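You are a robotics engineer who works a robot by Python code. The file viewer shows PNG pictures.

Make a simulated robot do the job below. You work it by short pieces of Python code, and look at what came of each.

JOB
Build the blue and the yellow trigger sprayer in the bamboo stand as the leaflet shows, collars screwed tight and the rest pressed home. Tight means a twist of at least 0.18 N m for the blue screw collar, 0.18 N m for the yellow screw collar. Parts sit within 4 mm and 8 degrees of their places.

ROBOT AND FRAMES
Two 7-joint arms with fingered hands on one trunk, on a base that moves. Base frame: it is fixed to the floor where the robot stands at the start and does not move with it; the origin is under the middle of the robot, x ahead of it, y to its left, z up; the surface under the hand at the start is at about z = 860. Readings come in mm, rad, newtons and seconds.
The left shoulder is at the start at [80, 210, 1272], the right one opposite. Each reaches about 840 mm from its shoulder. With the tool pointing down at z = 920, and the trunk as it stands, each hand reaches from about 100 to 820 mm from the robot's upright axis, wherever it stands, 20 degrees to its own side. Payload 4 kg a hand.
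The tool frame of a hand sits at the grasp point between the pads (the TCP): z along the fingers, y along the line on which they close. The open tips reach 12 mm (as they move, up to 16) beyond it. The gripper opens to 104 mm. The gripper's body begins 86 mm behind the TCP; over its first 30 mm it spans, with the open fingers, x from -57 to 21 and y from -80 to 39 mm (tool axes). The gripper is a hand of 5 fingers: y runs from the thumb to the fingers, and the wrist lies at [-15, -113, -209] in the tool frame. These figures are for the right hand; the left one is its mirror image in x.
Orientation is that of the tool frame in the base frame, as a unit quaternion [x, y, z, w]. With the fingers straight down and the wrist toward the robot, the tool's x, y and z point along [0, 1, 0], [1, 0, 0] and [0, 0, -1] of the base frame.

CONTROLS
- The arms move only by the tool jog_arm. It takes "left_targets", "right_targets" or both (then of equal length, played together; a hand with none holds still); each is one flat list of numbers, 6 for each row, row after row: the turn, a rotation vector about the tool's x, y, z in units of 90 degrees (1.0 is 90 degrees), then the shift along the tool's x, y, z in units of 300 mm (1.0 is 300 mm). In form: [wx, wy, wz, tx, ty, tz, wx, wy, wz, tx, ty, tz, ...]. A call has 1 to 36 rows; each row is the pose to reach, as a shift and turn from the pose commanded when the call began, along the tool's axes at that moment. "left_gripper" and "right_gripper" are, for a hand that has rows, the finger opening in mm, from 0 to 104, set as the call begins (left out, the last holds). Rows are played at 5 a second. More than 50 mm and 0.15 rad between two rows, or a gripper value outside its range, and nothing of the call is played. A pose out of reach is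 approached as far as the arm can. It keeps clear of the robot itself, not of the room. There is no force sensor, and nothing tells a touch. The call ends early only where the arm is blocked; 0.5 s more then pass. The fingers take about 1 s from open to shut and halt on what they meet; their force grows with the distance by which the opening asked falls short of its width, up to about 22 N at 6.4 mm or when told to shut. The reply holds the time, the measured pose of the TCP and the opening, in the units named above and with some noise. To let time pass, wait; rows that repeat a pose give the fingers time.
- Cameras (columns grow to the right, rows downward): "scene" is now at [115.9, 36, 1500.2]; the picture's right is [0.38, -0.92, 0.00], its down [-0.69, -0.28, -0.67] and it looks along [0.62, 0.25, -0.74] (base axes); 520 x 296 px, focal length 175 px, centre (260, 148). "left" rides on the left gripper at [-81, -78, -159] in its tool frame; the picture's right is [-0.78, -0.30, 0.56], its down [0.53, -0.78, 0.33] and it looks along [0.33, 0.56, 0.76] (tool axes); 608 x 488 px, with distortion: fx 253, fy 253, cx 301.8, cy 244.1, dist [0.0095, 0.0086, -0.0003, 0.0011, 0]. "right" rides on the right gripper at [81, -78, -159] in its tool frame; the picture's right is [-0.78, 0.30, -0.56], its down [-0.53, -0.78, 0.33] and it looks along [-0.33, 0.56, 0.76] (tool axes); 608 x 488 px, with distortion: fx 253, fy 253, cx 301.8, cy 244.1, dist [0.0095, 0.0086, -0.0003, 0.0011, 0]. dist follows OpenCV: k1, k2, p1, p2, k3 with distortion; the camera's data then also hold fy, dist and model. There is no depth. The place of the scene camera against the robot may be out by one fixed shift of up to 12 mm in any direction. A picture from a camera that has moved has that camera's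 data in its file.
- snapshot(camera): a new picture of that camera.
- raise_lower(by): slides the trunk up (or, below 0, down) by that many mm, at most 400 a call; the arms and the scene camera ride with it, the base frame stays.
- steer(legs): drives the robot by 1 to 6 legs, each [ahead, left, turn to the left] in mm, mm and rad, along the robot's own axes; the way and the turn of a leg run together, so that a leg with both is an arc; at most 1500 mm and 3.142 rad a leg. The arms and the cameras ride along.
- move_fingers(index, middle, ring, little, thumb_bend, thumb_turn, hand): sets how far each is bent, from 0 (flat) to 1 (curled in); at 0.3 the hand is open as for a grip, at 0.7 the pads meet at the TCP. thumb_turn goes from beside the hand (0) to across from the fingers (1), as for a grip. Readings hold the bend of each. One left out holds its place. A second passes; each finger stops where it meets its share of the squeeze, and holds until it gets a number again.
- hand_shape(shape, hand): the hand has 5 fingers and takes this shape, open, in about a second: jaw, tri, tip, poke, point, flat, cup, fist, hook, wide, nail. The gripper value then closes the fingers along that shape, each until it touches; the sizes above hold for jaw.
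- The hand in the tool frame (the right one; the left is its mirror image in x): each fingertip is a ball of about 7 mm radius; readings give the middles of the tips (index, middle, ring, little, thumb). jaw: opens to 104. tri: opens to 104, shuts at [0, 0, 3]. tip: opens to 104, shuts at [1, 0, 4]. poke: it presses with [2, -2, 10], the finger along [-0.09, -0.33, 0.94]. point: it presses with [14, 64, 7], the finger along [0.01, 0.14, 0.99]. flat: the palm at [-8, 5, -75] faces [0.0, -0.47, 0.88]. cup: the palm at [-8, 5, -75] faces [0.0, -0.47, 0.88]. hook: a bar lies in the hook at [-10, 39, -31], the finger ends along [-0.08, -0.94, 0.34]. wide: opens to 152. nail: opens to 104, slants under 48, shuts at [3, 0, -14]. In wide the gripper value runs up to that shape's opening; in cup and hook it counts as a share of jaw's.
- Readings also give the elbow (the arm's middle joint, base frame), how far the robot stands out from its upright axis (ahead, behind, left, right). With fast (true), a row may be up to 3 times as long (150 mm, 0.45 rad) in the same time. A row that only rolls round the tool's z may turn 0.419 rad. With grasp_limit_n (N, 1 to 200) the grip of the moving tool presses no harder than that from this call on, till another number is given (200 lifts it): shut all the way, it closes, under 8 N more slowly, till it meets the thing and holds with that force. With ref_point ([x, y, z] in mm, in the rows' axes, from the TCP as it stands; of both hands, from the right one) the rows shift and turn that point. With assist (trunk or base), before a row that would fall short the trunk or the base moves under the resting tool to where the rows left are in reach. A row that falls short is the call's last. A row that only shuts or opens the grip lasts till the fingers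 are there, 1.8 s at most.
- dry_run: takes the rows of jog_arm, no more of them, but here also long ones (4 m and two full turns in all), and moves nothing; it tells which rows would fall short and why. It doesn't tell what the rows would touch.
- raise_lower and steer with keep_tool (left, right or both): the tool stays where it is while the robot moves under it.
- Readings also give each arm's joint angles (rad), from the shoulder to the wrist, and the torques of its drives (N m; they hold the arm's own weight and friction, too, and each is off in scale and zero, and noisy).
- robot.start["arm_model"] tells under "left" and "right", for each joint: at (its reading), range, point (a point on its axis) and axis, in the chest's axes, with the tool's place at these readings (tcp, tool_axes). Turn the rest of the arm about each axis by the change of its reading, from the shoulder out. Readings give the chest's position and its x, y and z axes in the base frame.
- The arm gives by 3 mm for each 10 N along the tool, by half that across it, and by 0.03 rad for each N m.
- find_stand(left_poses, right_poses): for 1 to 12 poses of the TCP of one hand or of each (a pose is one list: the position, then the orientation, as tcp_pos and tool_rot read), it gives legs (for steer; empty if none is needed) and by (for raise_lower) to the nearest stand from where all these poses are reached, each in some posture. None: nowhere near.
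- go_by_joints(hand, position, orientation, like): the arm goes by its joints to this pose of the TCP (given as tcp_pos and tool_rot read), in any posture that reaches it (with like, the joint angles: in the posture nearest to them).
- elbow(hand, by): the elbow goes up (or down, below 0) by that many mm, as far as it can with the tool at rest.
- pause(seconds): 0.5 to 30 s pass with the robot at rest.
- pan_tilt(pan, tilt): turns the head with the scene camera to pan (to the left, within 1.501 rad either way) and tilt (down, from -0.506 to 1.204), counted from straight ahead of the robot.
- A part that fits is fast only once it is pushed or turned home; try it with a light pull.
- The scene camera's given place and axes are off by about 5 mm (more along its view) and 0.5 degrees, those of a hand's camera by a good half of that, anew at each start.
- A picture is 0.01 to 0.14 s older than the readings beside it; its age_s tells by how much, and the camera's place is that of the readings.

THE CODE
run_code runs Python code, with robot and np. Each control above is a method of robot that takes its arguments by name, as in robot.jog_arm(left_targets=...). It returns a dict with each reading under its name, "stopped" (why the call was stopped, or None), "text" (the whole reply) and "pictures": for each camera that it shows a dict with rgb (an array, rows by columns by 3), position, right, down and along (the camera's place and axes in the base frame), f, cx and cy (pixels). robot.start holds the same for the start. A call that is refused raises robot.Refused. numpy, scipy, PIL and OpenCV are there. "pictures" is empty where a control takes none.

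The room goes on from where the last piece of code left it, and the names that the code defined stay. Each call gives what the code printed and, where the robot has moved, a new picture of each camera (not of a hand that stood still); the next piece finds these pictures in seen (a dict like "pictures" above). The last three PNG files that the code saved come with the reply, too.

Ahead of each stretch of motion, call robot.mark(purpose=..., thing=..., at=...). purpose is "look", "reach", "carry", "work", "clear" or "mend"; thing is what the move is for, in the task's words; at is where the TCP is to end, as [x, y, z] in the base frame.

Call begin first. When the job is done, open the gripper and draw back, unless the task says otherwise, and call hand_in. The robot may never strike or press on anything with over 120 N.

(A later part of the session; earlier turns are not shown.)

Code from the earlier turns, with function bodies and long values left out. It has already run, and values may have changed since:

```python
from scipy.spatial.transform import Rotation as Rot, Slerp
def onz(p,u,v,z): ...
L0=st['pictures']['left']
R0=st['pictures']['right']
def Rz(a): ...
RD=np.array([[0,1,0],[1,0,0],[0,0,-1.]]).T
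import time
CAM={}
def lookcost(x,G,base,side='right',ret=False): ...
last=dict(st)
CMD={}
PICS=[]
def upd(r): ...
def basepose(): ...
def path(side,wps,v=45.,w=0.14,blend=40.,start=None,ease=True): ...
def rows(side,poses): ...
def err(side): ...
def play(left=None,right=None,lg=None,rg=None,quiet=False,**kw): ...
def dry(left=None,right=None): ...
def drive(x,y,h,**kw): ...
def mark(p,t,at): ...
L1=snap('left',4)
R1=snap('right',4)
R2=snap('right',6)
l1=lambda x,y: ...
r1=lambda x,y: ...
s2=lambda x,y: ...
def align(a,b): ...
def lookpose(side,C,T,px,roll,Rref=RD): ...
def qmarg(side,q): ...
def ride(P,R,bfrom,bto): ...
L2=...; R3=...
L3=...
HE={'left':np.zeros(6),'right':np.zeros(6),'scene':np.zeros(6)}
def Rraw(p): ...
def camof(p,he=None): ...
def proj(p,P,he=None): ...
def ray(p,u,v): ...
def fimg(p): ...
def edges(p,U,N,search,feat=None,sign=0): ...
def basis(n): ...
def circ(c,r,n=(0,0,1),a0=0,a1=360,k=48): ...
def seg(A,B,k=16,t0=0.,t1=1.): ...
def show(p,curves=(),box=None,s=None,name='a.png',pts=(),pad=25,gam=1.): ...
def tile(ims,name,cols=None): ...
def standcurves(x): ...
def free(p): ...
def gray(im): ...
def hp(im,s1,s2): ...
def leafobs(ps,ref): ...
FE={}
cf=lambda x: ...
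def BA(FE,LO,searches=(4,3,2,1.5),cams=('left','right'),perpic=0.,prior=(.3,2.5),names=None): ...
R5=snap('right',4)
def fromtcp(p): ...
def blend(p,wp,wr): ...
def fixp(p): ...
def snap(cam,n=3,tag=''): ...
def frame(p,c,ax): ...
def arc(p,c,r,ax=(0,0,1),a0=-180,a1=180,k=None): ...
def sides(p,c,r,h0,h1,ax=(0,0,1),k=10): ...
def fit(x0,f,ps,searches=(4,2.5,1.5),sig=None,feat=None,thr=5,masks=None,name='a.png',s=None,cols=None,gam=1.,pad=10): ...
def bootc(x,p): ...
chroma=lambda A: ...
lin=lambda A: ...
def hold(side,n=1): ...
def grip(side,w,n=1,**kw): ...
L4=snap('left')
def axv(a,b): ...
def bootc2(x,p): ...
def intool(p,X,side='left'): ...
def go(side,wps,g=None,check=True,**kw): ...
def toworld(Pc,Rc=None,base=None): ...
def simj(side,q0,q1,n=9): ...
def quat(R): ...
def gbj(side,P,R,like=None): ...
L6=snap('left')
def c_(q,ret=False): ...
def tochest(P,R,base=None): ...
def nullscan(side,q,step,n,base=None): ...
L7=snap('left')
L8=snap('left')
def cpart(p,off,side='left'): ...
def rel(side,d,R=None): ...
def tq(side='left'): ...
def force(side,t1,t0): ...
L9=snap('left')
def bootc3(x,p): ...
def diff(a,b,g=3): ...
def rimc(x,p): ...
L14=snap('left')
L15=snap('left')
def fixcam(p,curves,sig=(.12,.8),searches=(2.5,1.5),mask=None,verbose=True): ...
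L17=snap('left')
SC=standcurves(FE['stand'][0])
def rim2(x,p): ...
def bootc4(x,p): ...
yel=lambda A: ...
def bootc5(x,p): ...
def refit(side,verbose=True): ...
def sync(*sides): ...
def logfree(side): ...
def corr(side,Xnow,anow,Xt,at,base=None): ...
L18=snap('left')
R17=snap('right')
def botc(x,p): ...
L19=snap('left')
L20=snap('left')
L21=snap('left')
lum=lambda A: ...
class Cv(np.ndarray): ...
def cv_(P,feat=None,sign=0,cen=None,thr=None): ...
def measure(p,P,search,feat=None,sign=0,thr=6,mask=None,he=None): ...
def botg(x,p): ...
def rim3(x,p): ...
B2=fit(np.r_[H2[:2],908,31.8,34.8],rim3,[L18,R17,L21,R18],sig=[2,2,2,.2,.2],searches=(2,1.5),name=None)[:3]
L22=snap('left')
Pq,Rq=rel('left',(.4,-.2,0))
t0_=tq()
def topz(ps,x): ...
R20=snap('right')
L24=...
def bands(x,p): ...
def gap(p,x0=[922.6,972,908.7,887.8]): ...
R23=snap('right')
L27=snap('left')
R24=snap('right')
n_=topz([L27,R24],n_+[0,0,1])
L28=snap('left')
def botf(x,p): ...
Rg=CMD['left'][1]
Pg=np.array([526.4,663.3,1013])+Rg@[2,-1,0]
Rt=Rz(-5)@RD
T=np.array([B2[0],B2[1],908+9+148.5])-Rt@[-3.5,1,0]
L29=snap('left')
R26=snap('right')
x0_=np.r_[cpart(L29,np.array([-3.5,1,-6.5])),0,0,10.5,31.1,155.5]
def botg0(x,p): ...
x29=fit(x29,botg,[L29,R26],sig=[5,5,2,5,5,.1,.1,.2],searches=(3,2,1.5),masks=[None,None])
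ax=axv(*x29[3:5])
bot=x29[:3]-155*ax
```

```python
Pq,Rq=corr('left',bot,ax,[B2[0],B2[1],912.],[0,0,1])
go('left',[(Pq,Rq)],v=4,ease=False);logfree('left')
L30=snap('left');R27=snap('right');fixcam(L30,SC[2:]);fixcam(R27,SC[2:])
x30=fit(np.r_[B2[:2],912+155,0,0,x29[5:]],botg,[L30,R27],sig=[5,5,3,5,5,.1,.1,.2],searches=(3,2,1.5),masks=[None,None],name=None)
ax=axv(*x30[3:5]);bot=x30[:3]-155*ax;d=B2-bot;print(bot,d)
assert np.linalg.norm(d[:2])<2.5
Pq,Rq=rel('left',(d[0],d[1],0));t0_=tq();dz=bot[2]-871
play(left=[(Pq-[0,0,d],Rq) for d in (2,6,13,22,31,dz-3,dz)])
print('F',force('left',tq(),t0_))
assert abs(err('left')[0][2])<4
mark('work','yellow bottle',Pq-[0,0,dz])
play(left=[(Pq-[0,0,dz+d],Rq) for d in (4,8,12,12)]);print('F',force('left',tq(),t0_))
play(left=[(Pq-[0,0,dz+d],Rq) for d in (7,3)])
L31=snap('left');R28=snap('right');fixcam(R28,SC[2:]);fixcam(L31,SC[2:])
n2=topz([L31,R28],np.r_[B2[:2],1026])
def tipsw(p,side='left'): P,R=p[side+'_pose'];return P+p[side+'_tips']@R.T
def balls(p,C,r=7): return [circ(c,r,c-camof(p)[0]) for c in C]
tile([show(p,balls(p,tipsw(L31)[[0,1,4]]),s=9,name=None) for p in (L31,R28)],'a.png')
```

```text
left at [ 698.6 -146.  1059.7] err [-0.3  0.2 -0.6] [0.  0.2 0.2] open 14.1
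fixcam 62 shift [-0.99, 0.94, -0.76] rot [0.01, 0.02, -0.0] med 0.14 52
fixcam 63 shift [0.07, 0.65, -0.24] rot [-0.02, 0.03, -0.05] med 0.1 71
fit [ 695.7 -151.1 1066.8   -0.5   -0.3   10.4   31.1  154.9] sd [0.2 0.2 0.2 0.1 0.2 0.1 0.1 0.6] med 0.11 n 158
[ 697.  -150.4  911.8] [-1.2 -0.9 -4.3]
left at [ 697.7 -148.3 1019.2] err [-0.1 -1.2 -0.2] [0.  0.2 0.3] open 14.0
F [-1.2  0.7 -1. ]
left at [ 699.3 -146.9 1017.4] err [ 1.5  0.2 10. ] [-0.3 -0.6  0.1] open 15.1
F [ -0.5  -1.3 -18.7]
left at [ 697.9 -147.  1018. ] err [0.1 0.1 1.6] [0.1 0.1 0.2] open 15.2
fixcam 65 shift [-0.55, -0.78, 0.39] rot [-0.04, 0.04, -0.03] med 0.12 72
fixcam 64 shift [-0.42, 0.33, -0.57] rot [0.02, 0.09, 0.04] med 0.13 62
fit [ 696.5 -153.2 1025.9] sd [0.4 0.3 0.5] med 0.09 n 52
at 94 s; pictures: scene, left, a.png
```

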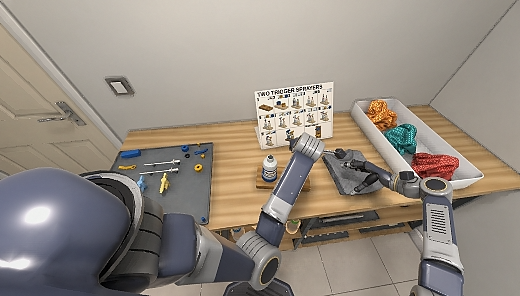

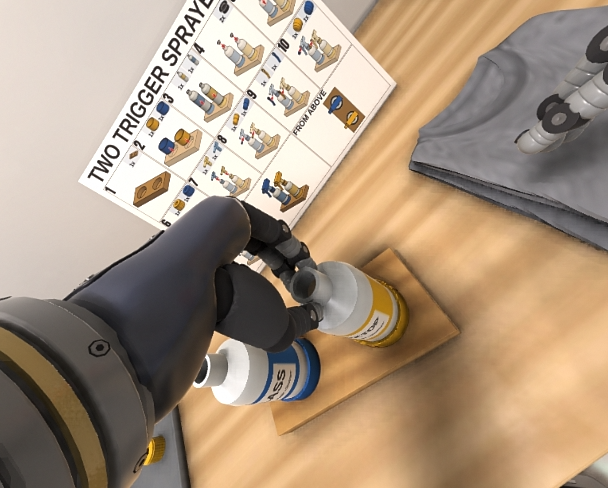

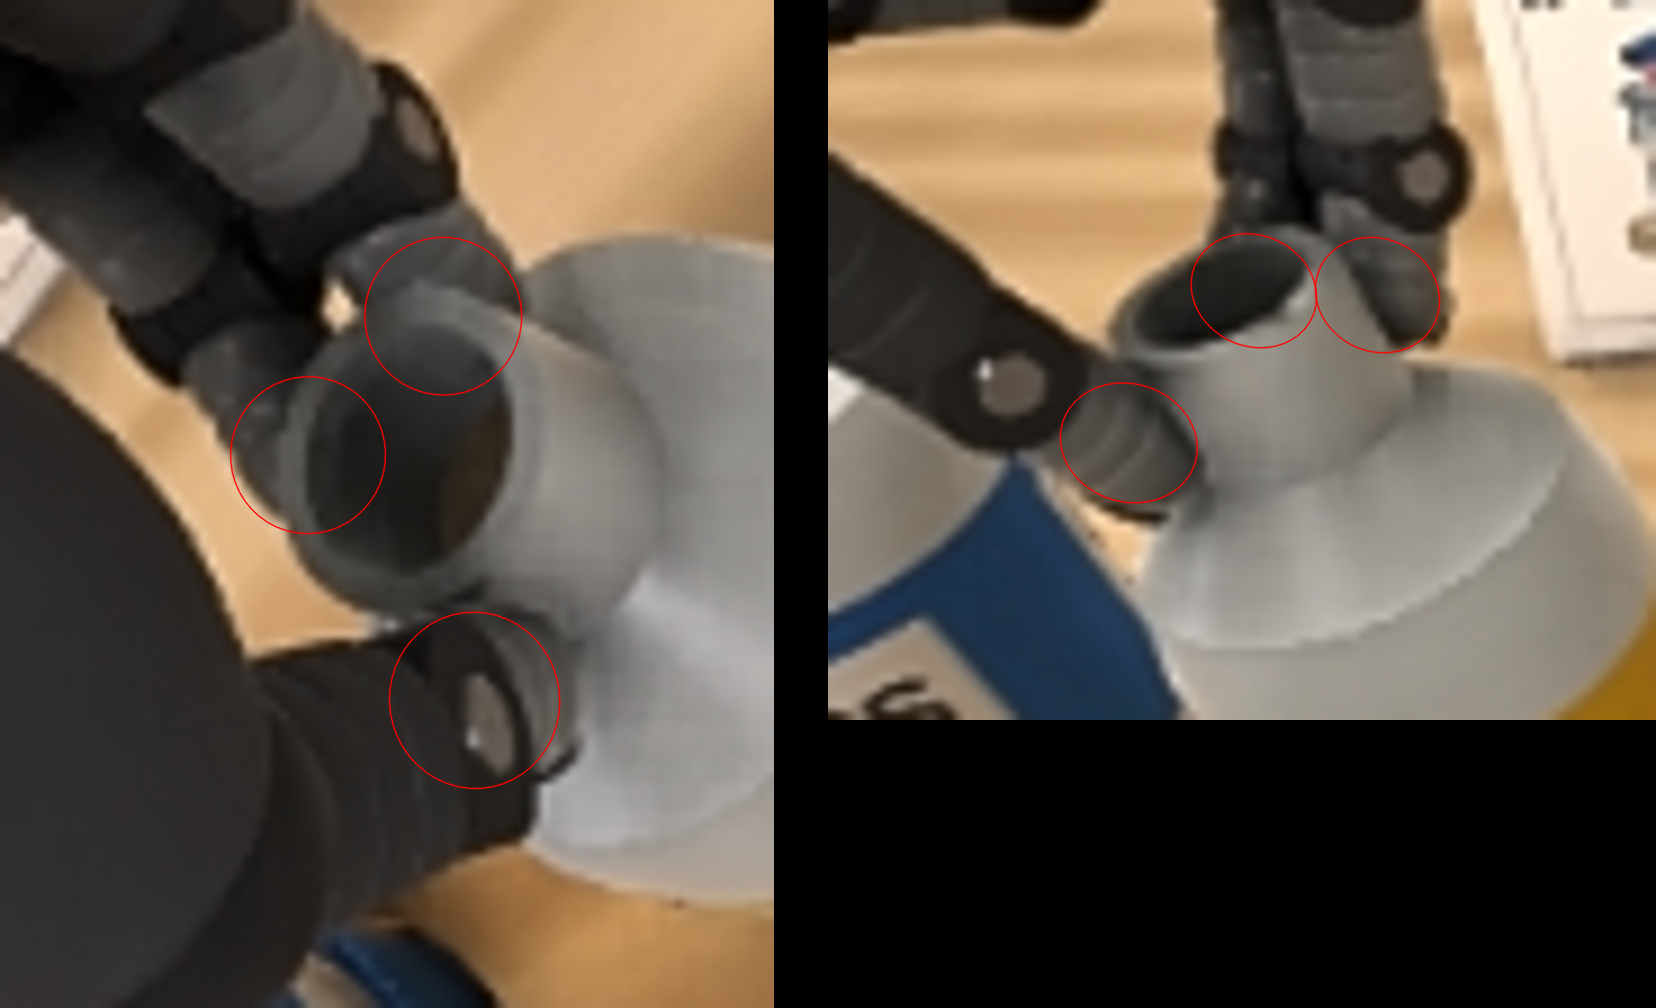

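```python
mark('clear','yellow bottle',CMD['left'][0]+[0,0,50])
grip('left',50)
np.set_printoptions(precision=2)
for side in('left','right'):
    A=[]
    for p in PICS:
        if p['cam']!=side: continue
        P,R=p[side+'_pose'];Rr=np.array([p['raw'][k] for k in('right','down','along')]).T;Rt_=Rr@CAM[side][1].T
        A.append(np.r_[Rt_.T@(p['raw']['position']-P),np.degrees(Rot.from_matrix(R.T@Rt_).as_rotvec())])
    A=np.array(A);print(side,len(A),A.mean(0),A.std(0))
Rs=[p for p in PICS if p['cam']=='right' and p['id']>=38]
print(np.array([p['raw']['position'] for p in Rs]).std(0),np.array([p['right_pose'][0] for p in Rs]).std(0),np.array([p['position'] for p in Rs]).std(0))
for p in Rs: print(p['id'],p['raw']['position'],p['right_pose'][0],p['position'])
```

```text
left at [ 696.9 -147.  1017.5] err [-0.9  0.1  1.1] [0.1 0.3 0.2] open 49.9
tips [[-8.7, 32.2, 3.9], [8.3, 31.2, 4.0], [24.7, -6.2, -55.5], [35.2, -7.8, -62.2], [0.2, -33.4, 2.9]]
left 32 [ -81.77  -77.48 -158.83   -0.09   -0.01    0.05] [0.77 0.84 1.05 0.08 0.08 0.07]
right 32 [  81.14  -77.28 -159.14   -0.1    -0.04    0.04] [1.1  0.79 0.93 0.1  0.07 0.06]
[0.61 0.69 0.54] [0.97 0.78 0.59] [0.82 0.62 0.42]
38 [ 555.9 -393.4 1158.9] [ 638.6 -327.6  996.3] [ 556.12 -394.35 1159.12]
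42 [ 555.9 -392.9 1160.5] [ 638.7 -327.3  995.8] [ 556.36 -394.04 1159.35]
44 [ 555.7 -392.8 1160.7] [ 638.6 -327.2  996. ] [ 556.29 -393.79 1159.42]
46 [ 555.8 -393.  1160.5] [ 638.7 -327.4  995.8] [ 556.27 -394.18 1159.54]
48 [ 554.6 -393.7 1160.3] [ 636.8 -326.3  996.9] [ 554.49 -393.89 1159.56]
50 [ 556.  -393.3 1161.4] [ 637.5 -327.4  997.3] [ 555.64 -393.91 1160.27]
51 [ 554.2 -394.  1160.7] [ 635.5 -325.5  997.3] [ 553.48 -392.33 1160.38]
52 [ 555.5 -393.9 1160. ] [ 637.1 -327.   997.1] [ 555.24 -393.47 1160.25]
53 [ 555.3 -393.9 1160.2] [ 636.9 -327.1  997.2] [ 555.04 -393.56 1160.36]
55 [ 555.3 -393.9 1160.2] [ 636.9 -327.1  997.2] [ 555.37 -393.89 1160.33]
57 [ 555.3 -393.9 1160.2] [ 637.  -327.   997.2] [ 555.37 -393.58 1160.33]
59 [ 556.2 -392.1 1160.4] [ 639.  -326.   996.6] [ 556.94 -392.2  1159.94]
61 [ 556.2 -394.6 1159.9] [ 637.1 -328.4  997.4] [ 555.04 -394.39 1160.14]
63 [ 556.2 -394.5 1159.8] [ 637.1 -328.4  997.4] [ 555.14 -394.2  1160.06]
65 [ 556.5 -394.6 1159.7] [ 638.3 -326.2  996.1] [ 555.57 -393.79 1159.56]
at 95 s; pictures: scene, left
```

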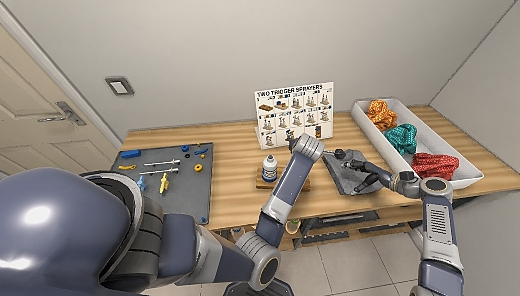

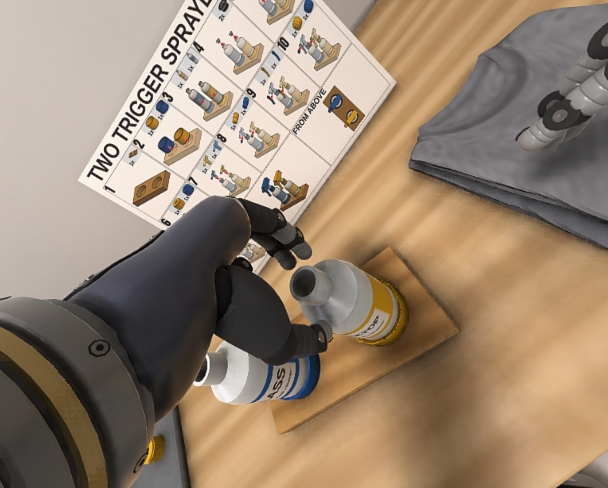

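```python
NOM={'left':np.array([-81.77,-77.48,-158.83]),'right':np.array([81.14,-77.28,-159.14])}
for s_,dv in (('left',[-.09,-.01,.05]),('right',[-.1,-.04,.04])):
    CAM[s_]=(NOM[s_],Rot.from_rotvec(np.radians(dv)).as_matrix()@CAM[s_][1])
def fixp(p):
    if p['cam']=='scene': return p
    if 'raw' not in p: p['raw']={k:p[k] for k in('position','right','down','along')}
    p.update(p['raw']);p.pop('_R',None);q=blend(p,.42,.2);p.pop('_R',None)
    for k in p['raw']: p[k]=q[k]
    return p
def toolof(p):
    "tool pose implied by the (refined) camera pose of a hand picture"
    R=Rraw(p)@CAM[p['cam']][1].T;return p['position']-R@NOM[p['cam']],R
for p in PICS: fixp(p)
hole=lambda x:[cv_(circ(x[:3],x[3]),lum,1,x[:3])]
FE['ycol']=[FE['ycol'][0],hole,[R0,R1,L0,L1,L2,L6,L14,L15,R20]]
FE['bcol']=[FE['bcol'][0],hole,[R0,R1,L1,L3,L4]]
FE['g1']=[FE['g1'][0],hole,[R0,R1,L1,L3,L4,L14,L15]]
g2=onz(L19,403.5,211.5,874.7);print(g2,onz(L28,458.5,294,874.7))
FE['g2']=[np.r_[g2,13.5],hole,[L1,L2,L19,L20,L28]]
FE['yneck']=[np.r_[526.4,663.3,1019.6,10.5],hole,[L19,L20,L28]]
FE['stand'][2]=[R0,R1,R3,R5,L2,L0,L7]
def stand2(x): return standcurves(x)[2:]
def BA2(FE,LO,extra,searches=(2,1.5)):
    "edge adjustment with per-picture pose noise eliminated by its prior"
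    names=list(FE)
    for sr in searches:
        obs={}
        for n in names:
            x,f,ps=FE[n]
            for p in ps+extra.get(n,[]):
                for ci,c in enumerate(f(x)):
                    if p not in [] and n=='stand' and any(p is q for q in extra.get(n,[])) and ci<2: continue
                    E,N,ok=measure(p,c,sr,mask=free(p))
                    if ok.sum()>3: obs.setdefault(p['id'],[]).append((n,ci,E[ok],N[ok],ok))
        lob={}
        for k,(X,ob) in enumerate(LO):
            for p,u in ob: lob.setdefault(p['id'],[]).append((k,u));obs.setdefault(p['id'],[])
        ids=sorted(obs);idx={};k=12
        for n in names: idx[n]=slice(k,k+len(FE[n][0]));k+=len(FE[n][0])
        kl=k;k+=3*len(LO);kp=k
        v=np.concatenate([HE['left'],HE['right']]+[FE[n][0] for n in names]+[X for X,_ in LO]+[np.zeros(6*len(ids))])
        def rp(v,j):
            i=ids[j];p=PICS[i];h={p['cam']:v[(0 if p['cam']=='left' else 6):][:6]+v[kp+6*j:kp+6*j+6]};C={}
            r=[]
            for n,ci,E,N,ok in obs[i]:
                if n not in C: C[n]=FE[n][1](v[idx[n]])
                r.append(((proj(p,np.asarray(C[n][ci])[ok],h)-E)*N).sum(1)/.5)
            for k,u in lob.get(i,[]): r.append((proj(p,v[kl+3*k:kl+3*k+3],h)[0]-u)/.15)
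            return np.concatenate(r)
        pri=np.zeros(len(v));pri[:12]=1/np.tile([.4]*3+[3]*3,2);pri[kp:]=1/np.tile([.05]*3+[.45]*3,len(ids))
        for it in range(3):
            Hh=np.diag(pri**2+1e-6);g=pri**2*v
            for j,i in enumerate(ids):
                o=0 if PICS[i]['cam']=='left' else 6
                cols=list(range(kp+6*j,kp+6*j+6))+[c for n in {a[0] for a in obs[i]} for c in range(idx[n].start,idx[n].stop)]+[kl+3*k+c for k,_ in lob.get(i,[]) for c in range(3)]
                r=rp(v,j);J=np.zeros((len(r),len(v)))
                for c in cols: w=v.copy();w[c]+=1e-3;J[:,c]=(rp(w,j)-r)/1e-3
                J[:,o:o+6]=J[:,kp+6*j:kp+6*j+6];W=1/(1+(r/.6)**2);Hh+=J.T@(J*W[:,None]);g+=J.T@(W*r)
            v=v-np.linalg.solve(Hh,g)
        HE['left'],HE['right']=v[:6].copy(),v[6:12].copy()
        for n in names: FE[n][0]=v[idx[n]].copy()
        for k in range(len(LO)): LO[k]=(v[kl+3*k:kl+3*k+3].copy(),LO[k][1])
    sd=np.sqrt(np.diag(np.linalg.inv(Hh)))
    print('left',HE['left'],sd[:6]);print('right',HE['right'],sd[6:12]);print('per-pic rms',v[kp:].reshape(-1,6).std(0))
    for n in names: print(n,FE[n][0],sd[idx[n]][:3])
    for j,i in enumerate(ids):
        p=PICS[i];d=v[kp+6*j:kp+6*j+6];R=Rraw(p);p['position']=p['position']+R@d[3:];p['right'],p['down'],p['along']=(R@Rot.from_rotvec(np.radians(d[:3])).as_matrix()).T;p.pop('_R')
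LO=leafobs([R0,R1,R2,R3,R5,L2,L7,L8,L17,L18,L21,L29,L31,R17,R26],R5)
t0=time.time();BA2(FE,LO,{'stand':[L8,L9,L17,L18,L21,L22,L24,L29,L31,R17,R20,R26]});print(time.time()-t0)
print('true cam in tool',NOM['left']+CAM['left'][1]@HE['left'][3:],NOM['right']+CAM['right'][1]@HE['right'][3:])
```

```text
[589.26 595.43 874.7 ] [590.96 595.44 874.7 ]
left [-0.22  0.13  0.17  0.04  0.77 -2.8 ] [0.04 0.04 0.03 0.35 0.34 0.38]
right [ 0.13 -0.02 -0.24 -0.52  3.18 -0.14] [0.04 0.04 0.03 0.35 0.42 0.42]
per-pic rms [0.02 0.02 0.03 0.26 0.22 0.2 ]
stand [695.85 -90.   887.74   1.67  36.04 119.76  54.87  62.07] [0.32 0.27 0.37]
ycol [710.06 317.2  887.02   6.55] [0.34 0.33 0.49]
bcol [830.22 432.56 887.19   6.64] [0.43 0.37 0.56]
g1 [784.64 403.74 874.47  13.41] [0.38 0.35 0.51]
yboot [573.19 338.65 908.33  32.87] [1.99 0.56 3.04]
bboot [786.65 554.64 905.64  33.85] [0.47 0.58 0.81]
g2 [589.85 596.87 873.86  13.45] [0.48 0.63 1.07]
yneck [ 525.29  662.02 1020.42   10.3 ] [0.38 0.78 0.74]
6.765388250350952
true cam in tool [ -82.33  -79.64 -160.68] [  79.89  -79.98 -157.89]
at 95 s; pictures: none, as the robot has not moved
```

```python
np.set_printoptions(precision=1)
SC=standcurves(FE['stand'][0]);sx=FE['stand'][0];SY=sx[3]
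H1=sx[:3]+Rz(SY)@[0,62,0];H2=sx[:3]-Rz(SY)@[0,62,0];print(H1,H2)
G1=FE['g1'][0][:3]
mark('reach','gasket',G1+[0,0,2])
go('left',[(CMD['left'][0]+[0,0,50],None,25),((715,60,1075),Rz(20)@RD),((775,350,985),Rz(75)@RD),(np.r_[G1[:2],935],Rz(83)@RD,35),(np.r_[G1[:2],903],None,18)],g=42,blend=30)
logfree('left')
L32=snap('left');R29=snap('right');print(last['left_joint angles'],last['left_fingertips'],last['left_elbow'])
show(L32,[circ(G1,13.5)],box=(240,200,420,380),s=6,gam=.6);
```

```text
[694.  -28.  887.7] [ 697.7 -152.   887.7]
left at [783.9 403.5 902.9] err [-0.7 -0.2 -0.1] [0.  0.2 0. ] open 42.2
[0.272, 0.88, 0.909, 0.714, -1.244, -1.049, 1.119] [[-9.1, 27.6, 4.2], [8.2, 28.1, 4.5], [24.8, -7.2, -55.1], [35.7, -7.2, -60.6], [0.0, -28.8, 2.8]] [500.8, 135.8, 1150.0]
a.png box (240, 200, 420, 380) scale 6
at 100 s; pictures: scene, left, a.png
```

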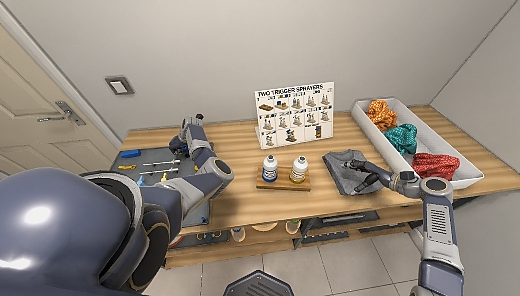

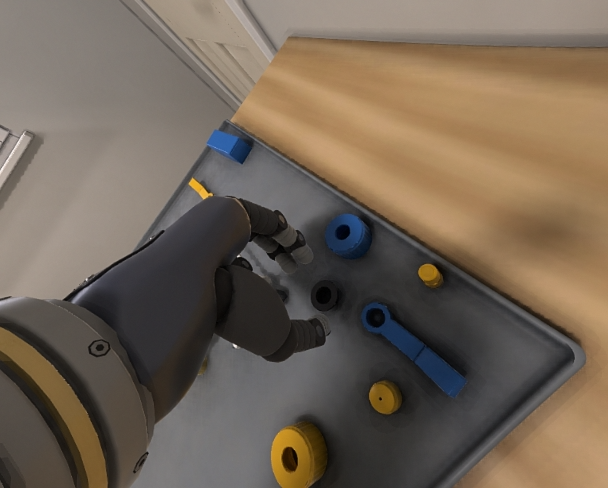

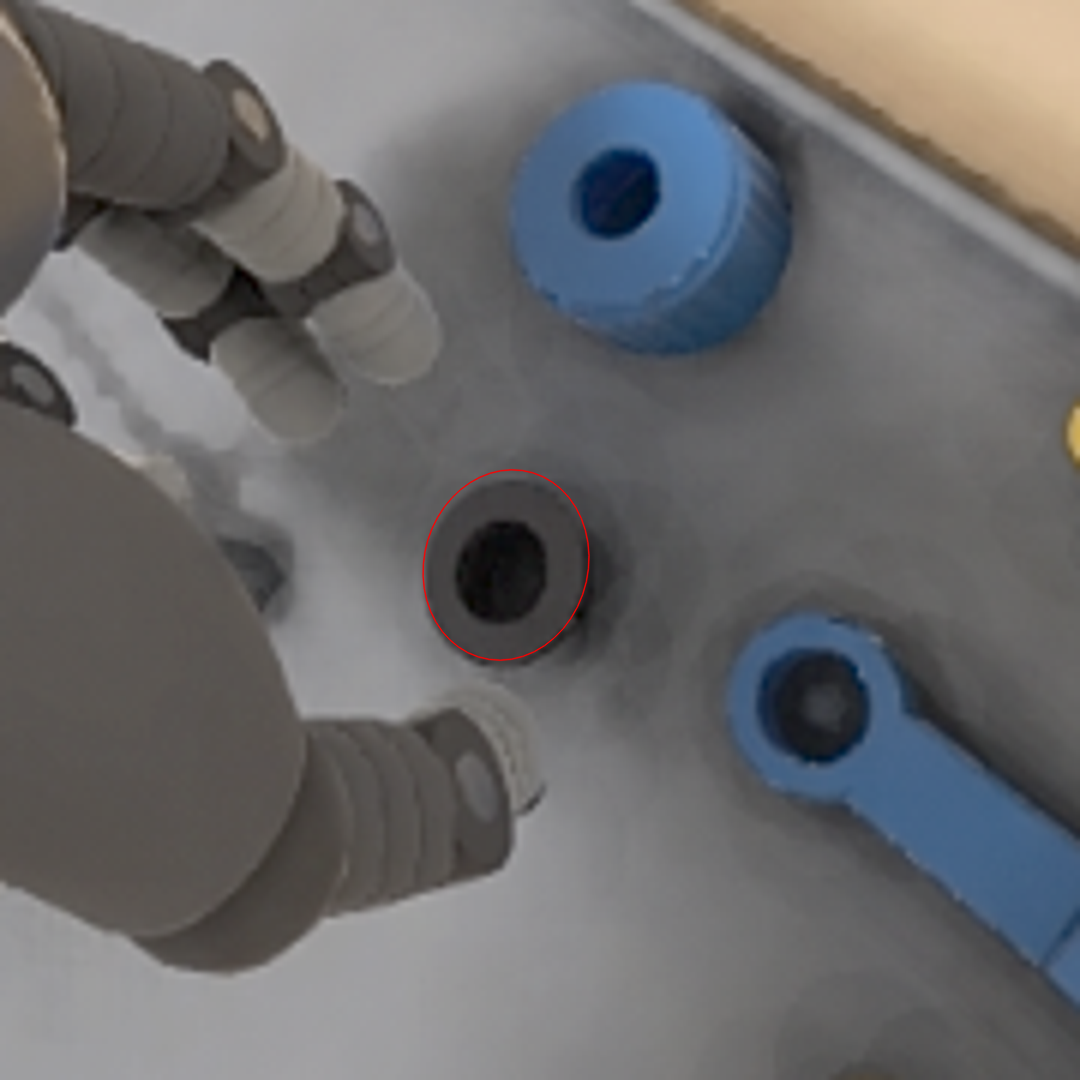

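```python
np.set_printoptions(precision=2)
def gask(x,p):
    c=np.array(x[:3]);return [cv_(arc(p,c,x[3]),lum,1,c,thr=2),cv_(arc(p,c,x[4],a0=95,a1=265),lum,1,c,thr=2)]
xg=fit(np.r_[G1,7.3,13.5],gask,[L32,L3,L4,L14],sig=[2,2,2,1,1],searches=(2.5,1.5),name='a.png',gam=.6)
xg1=fit(xg,gask,[L32],sig=[2,2,.01,.2,.2],searches=(2.5,1.5),name=None,masks=[None])
def colf(x,p):
    c=np.array(x[:3]);return [cv_(arc(p,c,x[3]),lum,1,c),arc(p,c-[0,0,x[5]],x[4],a0=-70,a1=70),arc(p,c-[0,0,1],x[4],a0=110,a1=250)]+sides(p,c,x[4],-x[5]+2,-3)
xc=fit(np.r_[FE['ycol'][0][:3],6.6,18,21],colf,[L32,L14,L15,R20],sig=[2,2,2,1,2,3],searches=(2.5,1.5),name='b.png')
print(toolof(L32)[0],CMD['left'][0])
```

```text
fit [784.37 403.71 874.95   7.41  13.29] sd [0.08 0.09 0.26 0.06 0.12] med 0.28 n 210
fit [783.93 402.7  874.95   7.46  13.11] sd [0.14 0.14 0.01 0.1  0.19] med 0.08 n 70
fit [709.87 317.06 887.29   6.58  17.61  21.53] sd [0.12 0.11 0.13 0.1  0.12 0.34] med 0.13 n 331
[782.92 402.4  903.2 ] [784.51 403.71 902.91]
at 100 s; pictures: a.png, b.png
```

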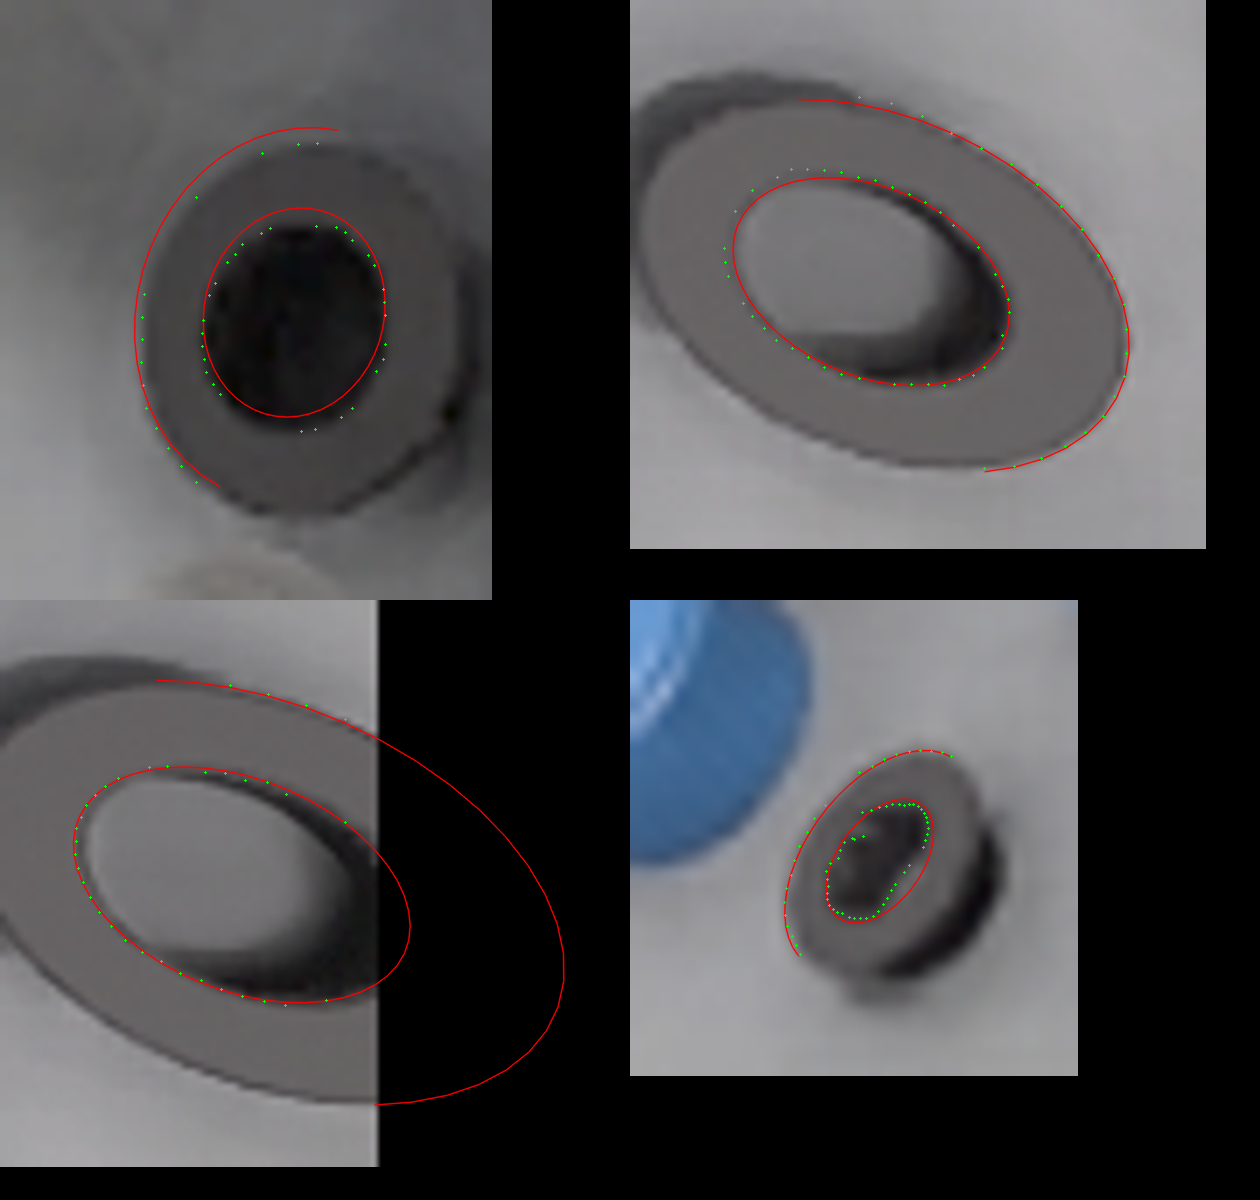

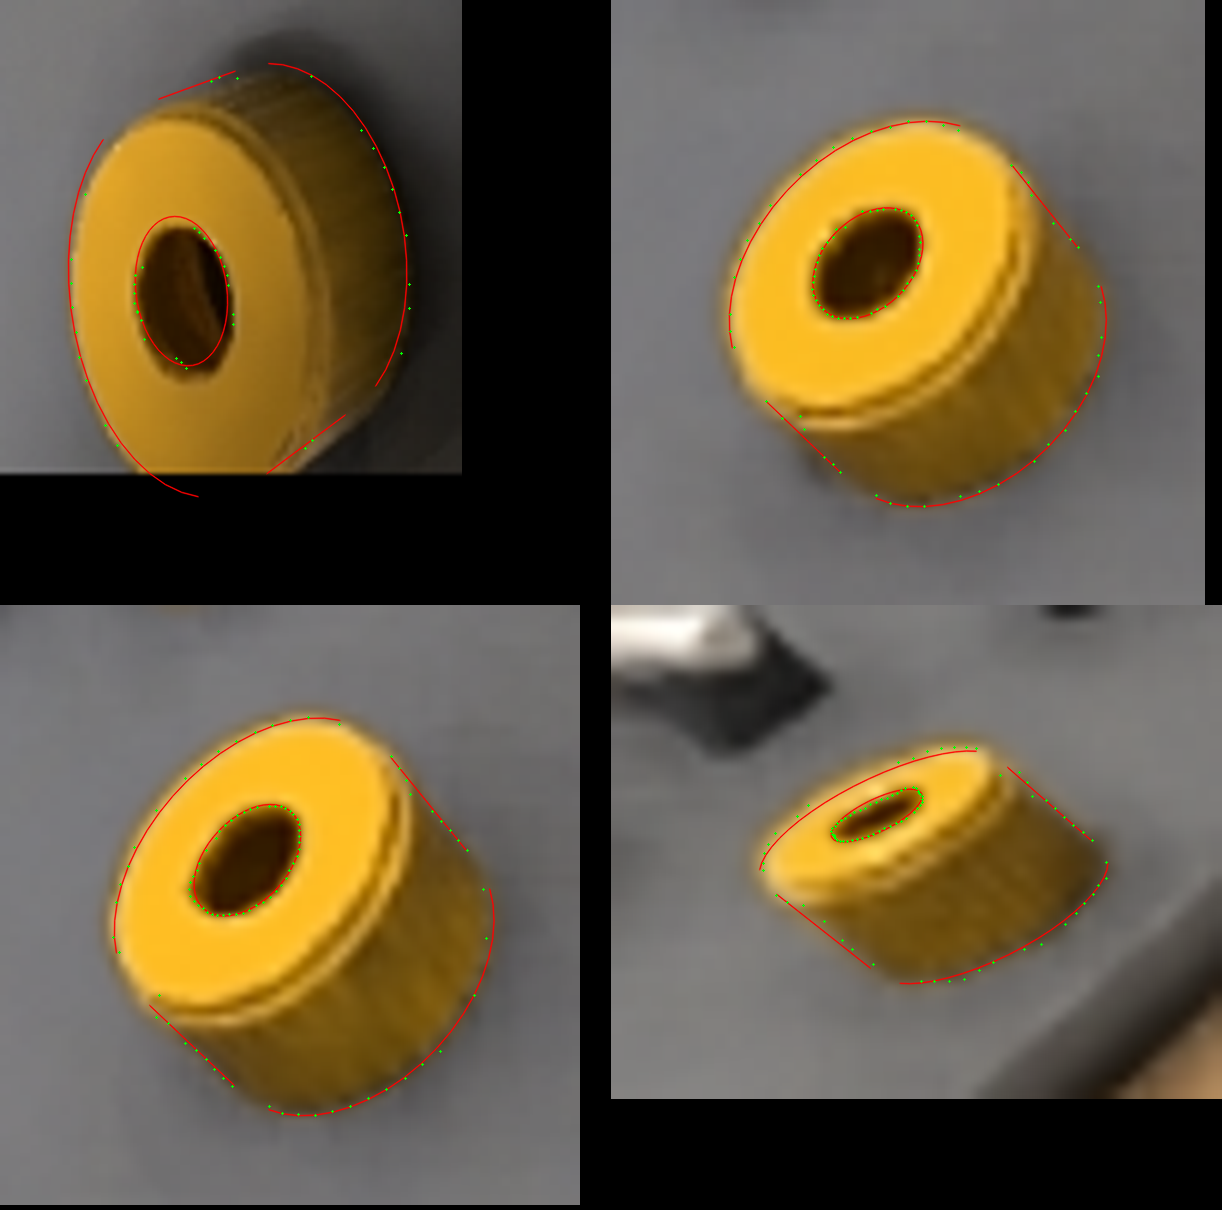

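```python
np.set_printoptions(precision=1)
Pq,Rq=rel('left',(1.0,.3,0));Pq[2]=877.8
go('left',[(Pq,Rq,10)],g=36);logfree('left')
L33=snap('left');print(last['left_fingertips'])
grip('left',0,grasp_limit_n=8)
L34=snap('left')
tile([show(p,box=(250,230,370,350),s=7,name=None,gam=.6) for p in (L33,L34)],'a.png')
```

```text
left at [784.9 407.  877.8] err [-0.6  3.   0. ] [0.  0.2 0. ] open 34.3
[[-8.7, 24.8, 3.8], [9.6, 24.8, 3.5], [24.8, -7.2, -55.1], [36.6, -7.9, -61.9], [-0.4, -26.2, 2.8]]
left at [785.2 406.8 878. ] err [-0.2  2.6  0.2] [ 0.   0.2 -0. ] open 16.5
tips [[-8.3, 14.3, 5.0], [9.3, 13.9, 4.7], [24.9, -7.0, -55.6], [36.6, -7.9, -61.9], [0.5, -20.9, 3.2]]
at 102 s; pictures: scene, left, a.png
```

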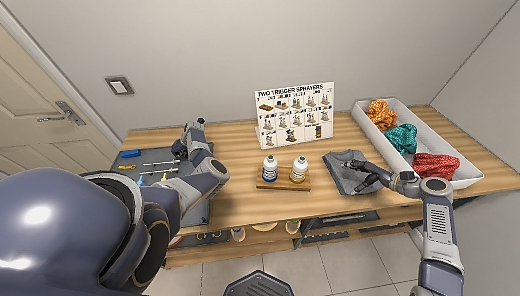

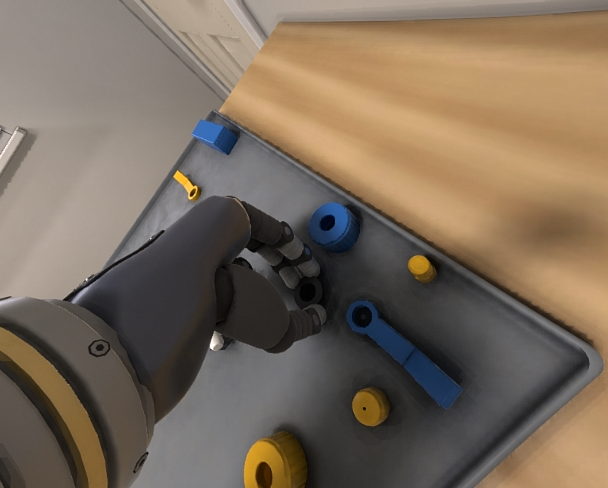

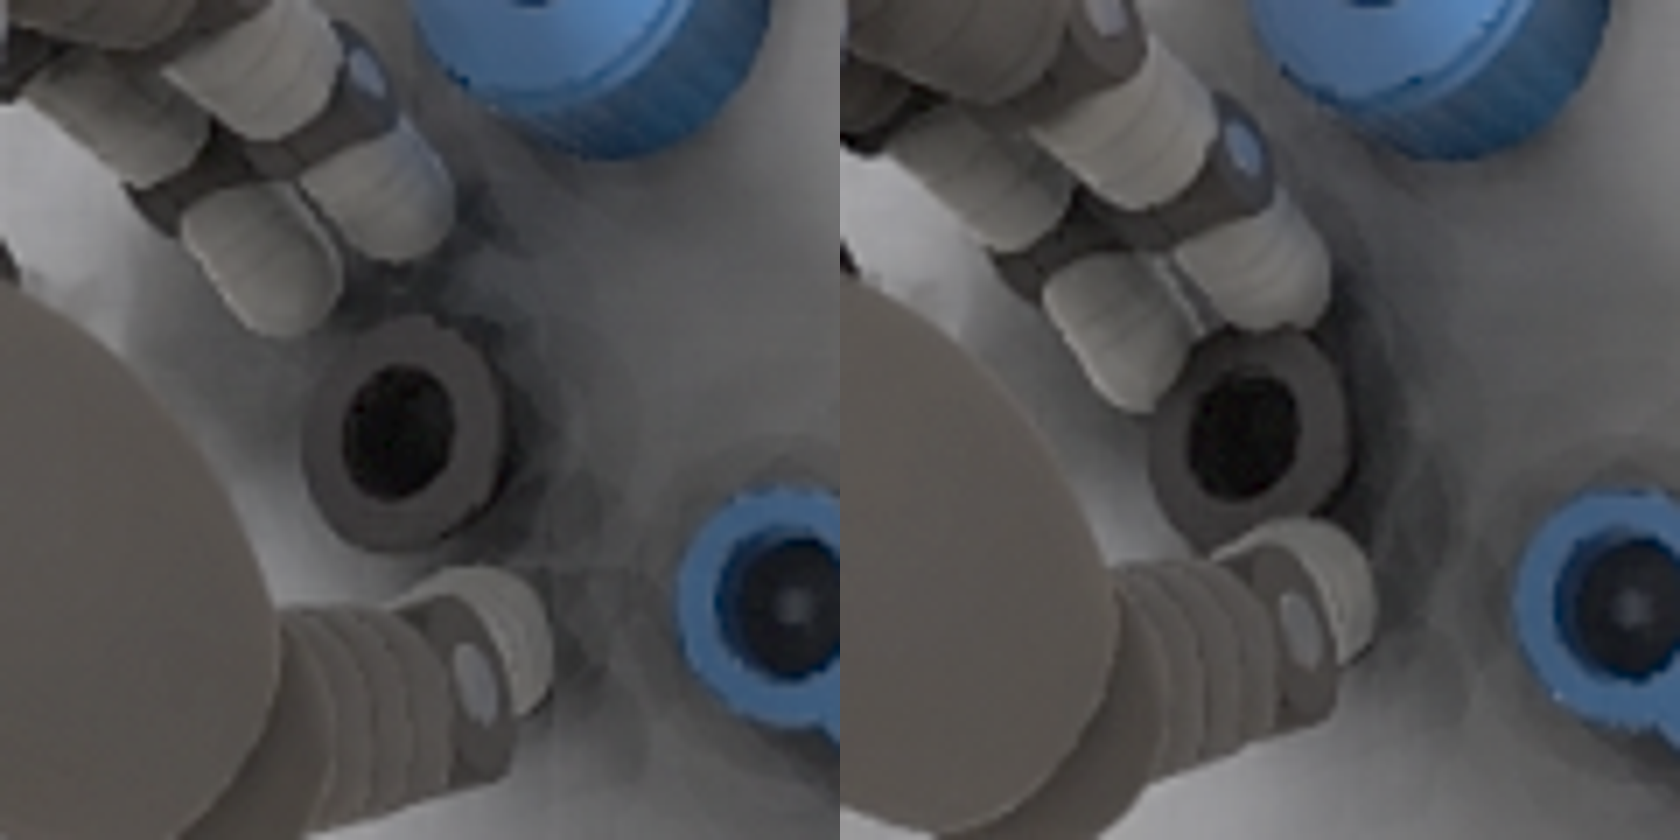

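```python
N1=np.array([693.5,-28,1026.3]);N2=np.array([697.3,-152.3,1026.3])
mark('carry','gasket',N1+[0,0,6])
go('left',[rel('left',(0,0,45))+(15,)])
L35=snap('left');print(last['left_fingertips'])
x0_=np.r_[cpart(L35,np.array([0,-2,3.5])),7.4,13.3]
xg=fit(x0_,gask,[L35],sig=[2,2,.5,.1,.1],searches=(3,1.5),name=None,masks=[None]);print(intool(L35,xg[:3]))
tile([show(p,box=(250,230,370,350),s=6,name=None,gam=.6) for p in (L34,L35)],'a.png')
```

```text
left at [786.7 405.1 924.4] err [1.3 0.9 1.6] [ 0.   0.2 -0. ] open 17.1
[[-8.8, 14.0, 4.1], [9.1, 14.6, 2.7], [24.9, -4.8, -65.1], [37.2, -5.7, -69.8], [1.1, -20.1, 3.6]]
fit [785.  403.5 920.9   7.   12.7] sd [0.3 0.4 0.5 0.2 0.3] med 0.19 n 49
[ 1.5 -1.8  3.5]
at 104 s; pictures: scene, left, a.png
```

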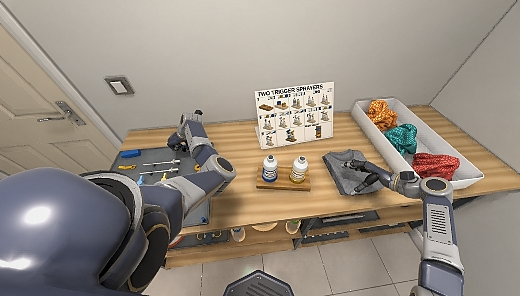

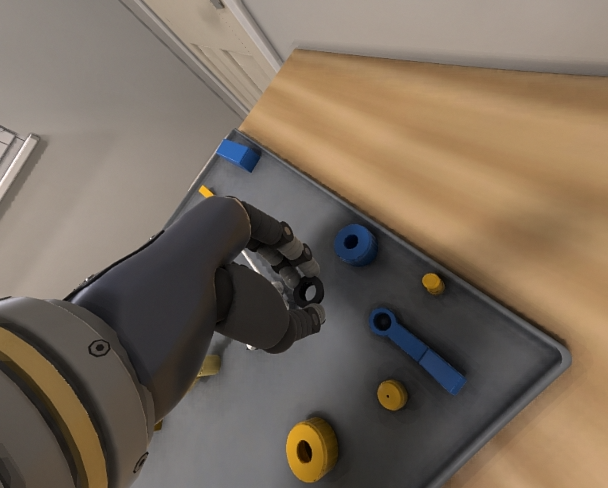

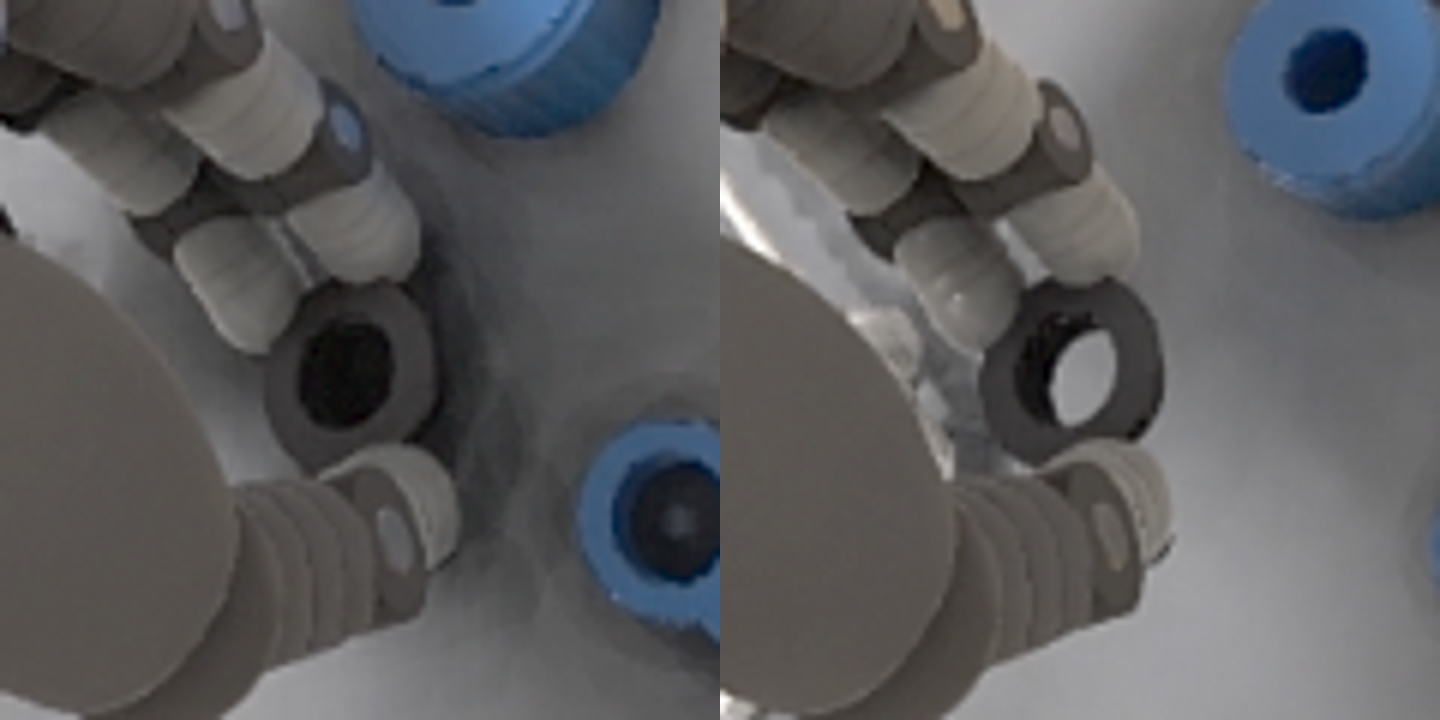

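```python
off=np.array([.5,-2,3.5]);Rt=Rz(-20)@RD;T=N1+[0,0,9+7]-Rt@off
go('left',[((770,330,1000),Rz(65)@RD),((710,60,1075),Rz(0)@RD),(T+[0,0,18],Rt,30),(T,None,12)],blend=30)
logfree('left')
L36=snap('left');R30=snap('right');print(last['left_joint angles'],last['left_fingertips'])
fixcam(L36,SC[2:]);fixcam(R30,SC[2:])
c=cpart(L36,off)
tile([show(p,[circ(c,13.3),circ(N1,14)],s=s,name=None,gam=.7,pad=15) for p,s in ((L36,10),(R30,14))],'a.png')
```

```text
left at [ 695.7  -27.5 1046.7] err [0.5 1.7 0.9] [-0.  -0.2 -0. ] open 16.7
[-0.74, 0.555, 0.846, 1.77, -0.274, -1.485, -0.291] [[-9.0, 14.6, 4.8], [9.1, 14.6, 2.7], [25.4, -4.7, -65.9], [37.1, -4.9, -71.4], [0.3, -18.5, 2.4]]
fixcam 71 shift [0.27, -0.5, -0.69] rot [0.12, 0.05, 0.01] med 0.15 61
fixcam 72 shift [-0.14, 0.03, 0.06] rot [0.01, 0.01, 0.25] med 0.05 70
at 108 s; pictures: scene, left, a.png
```

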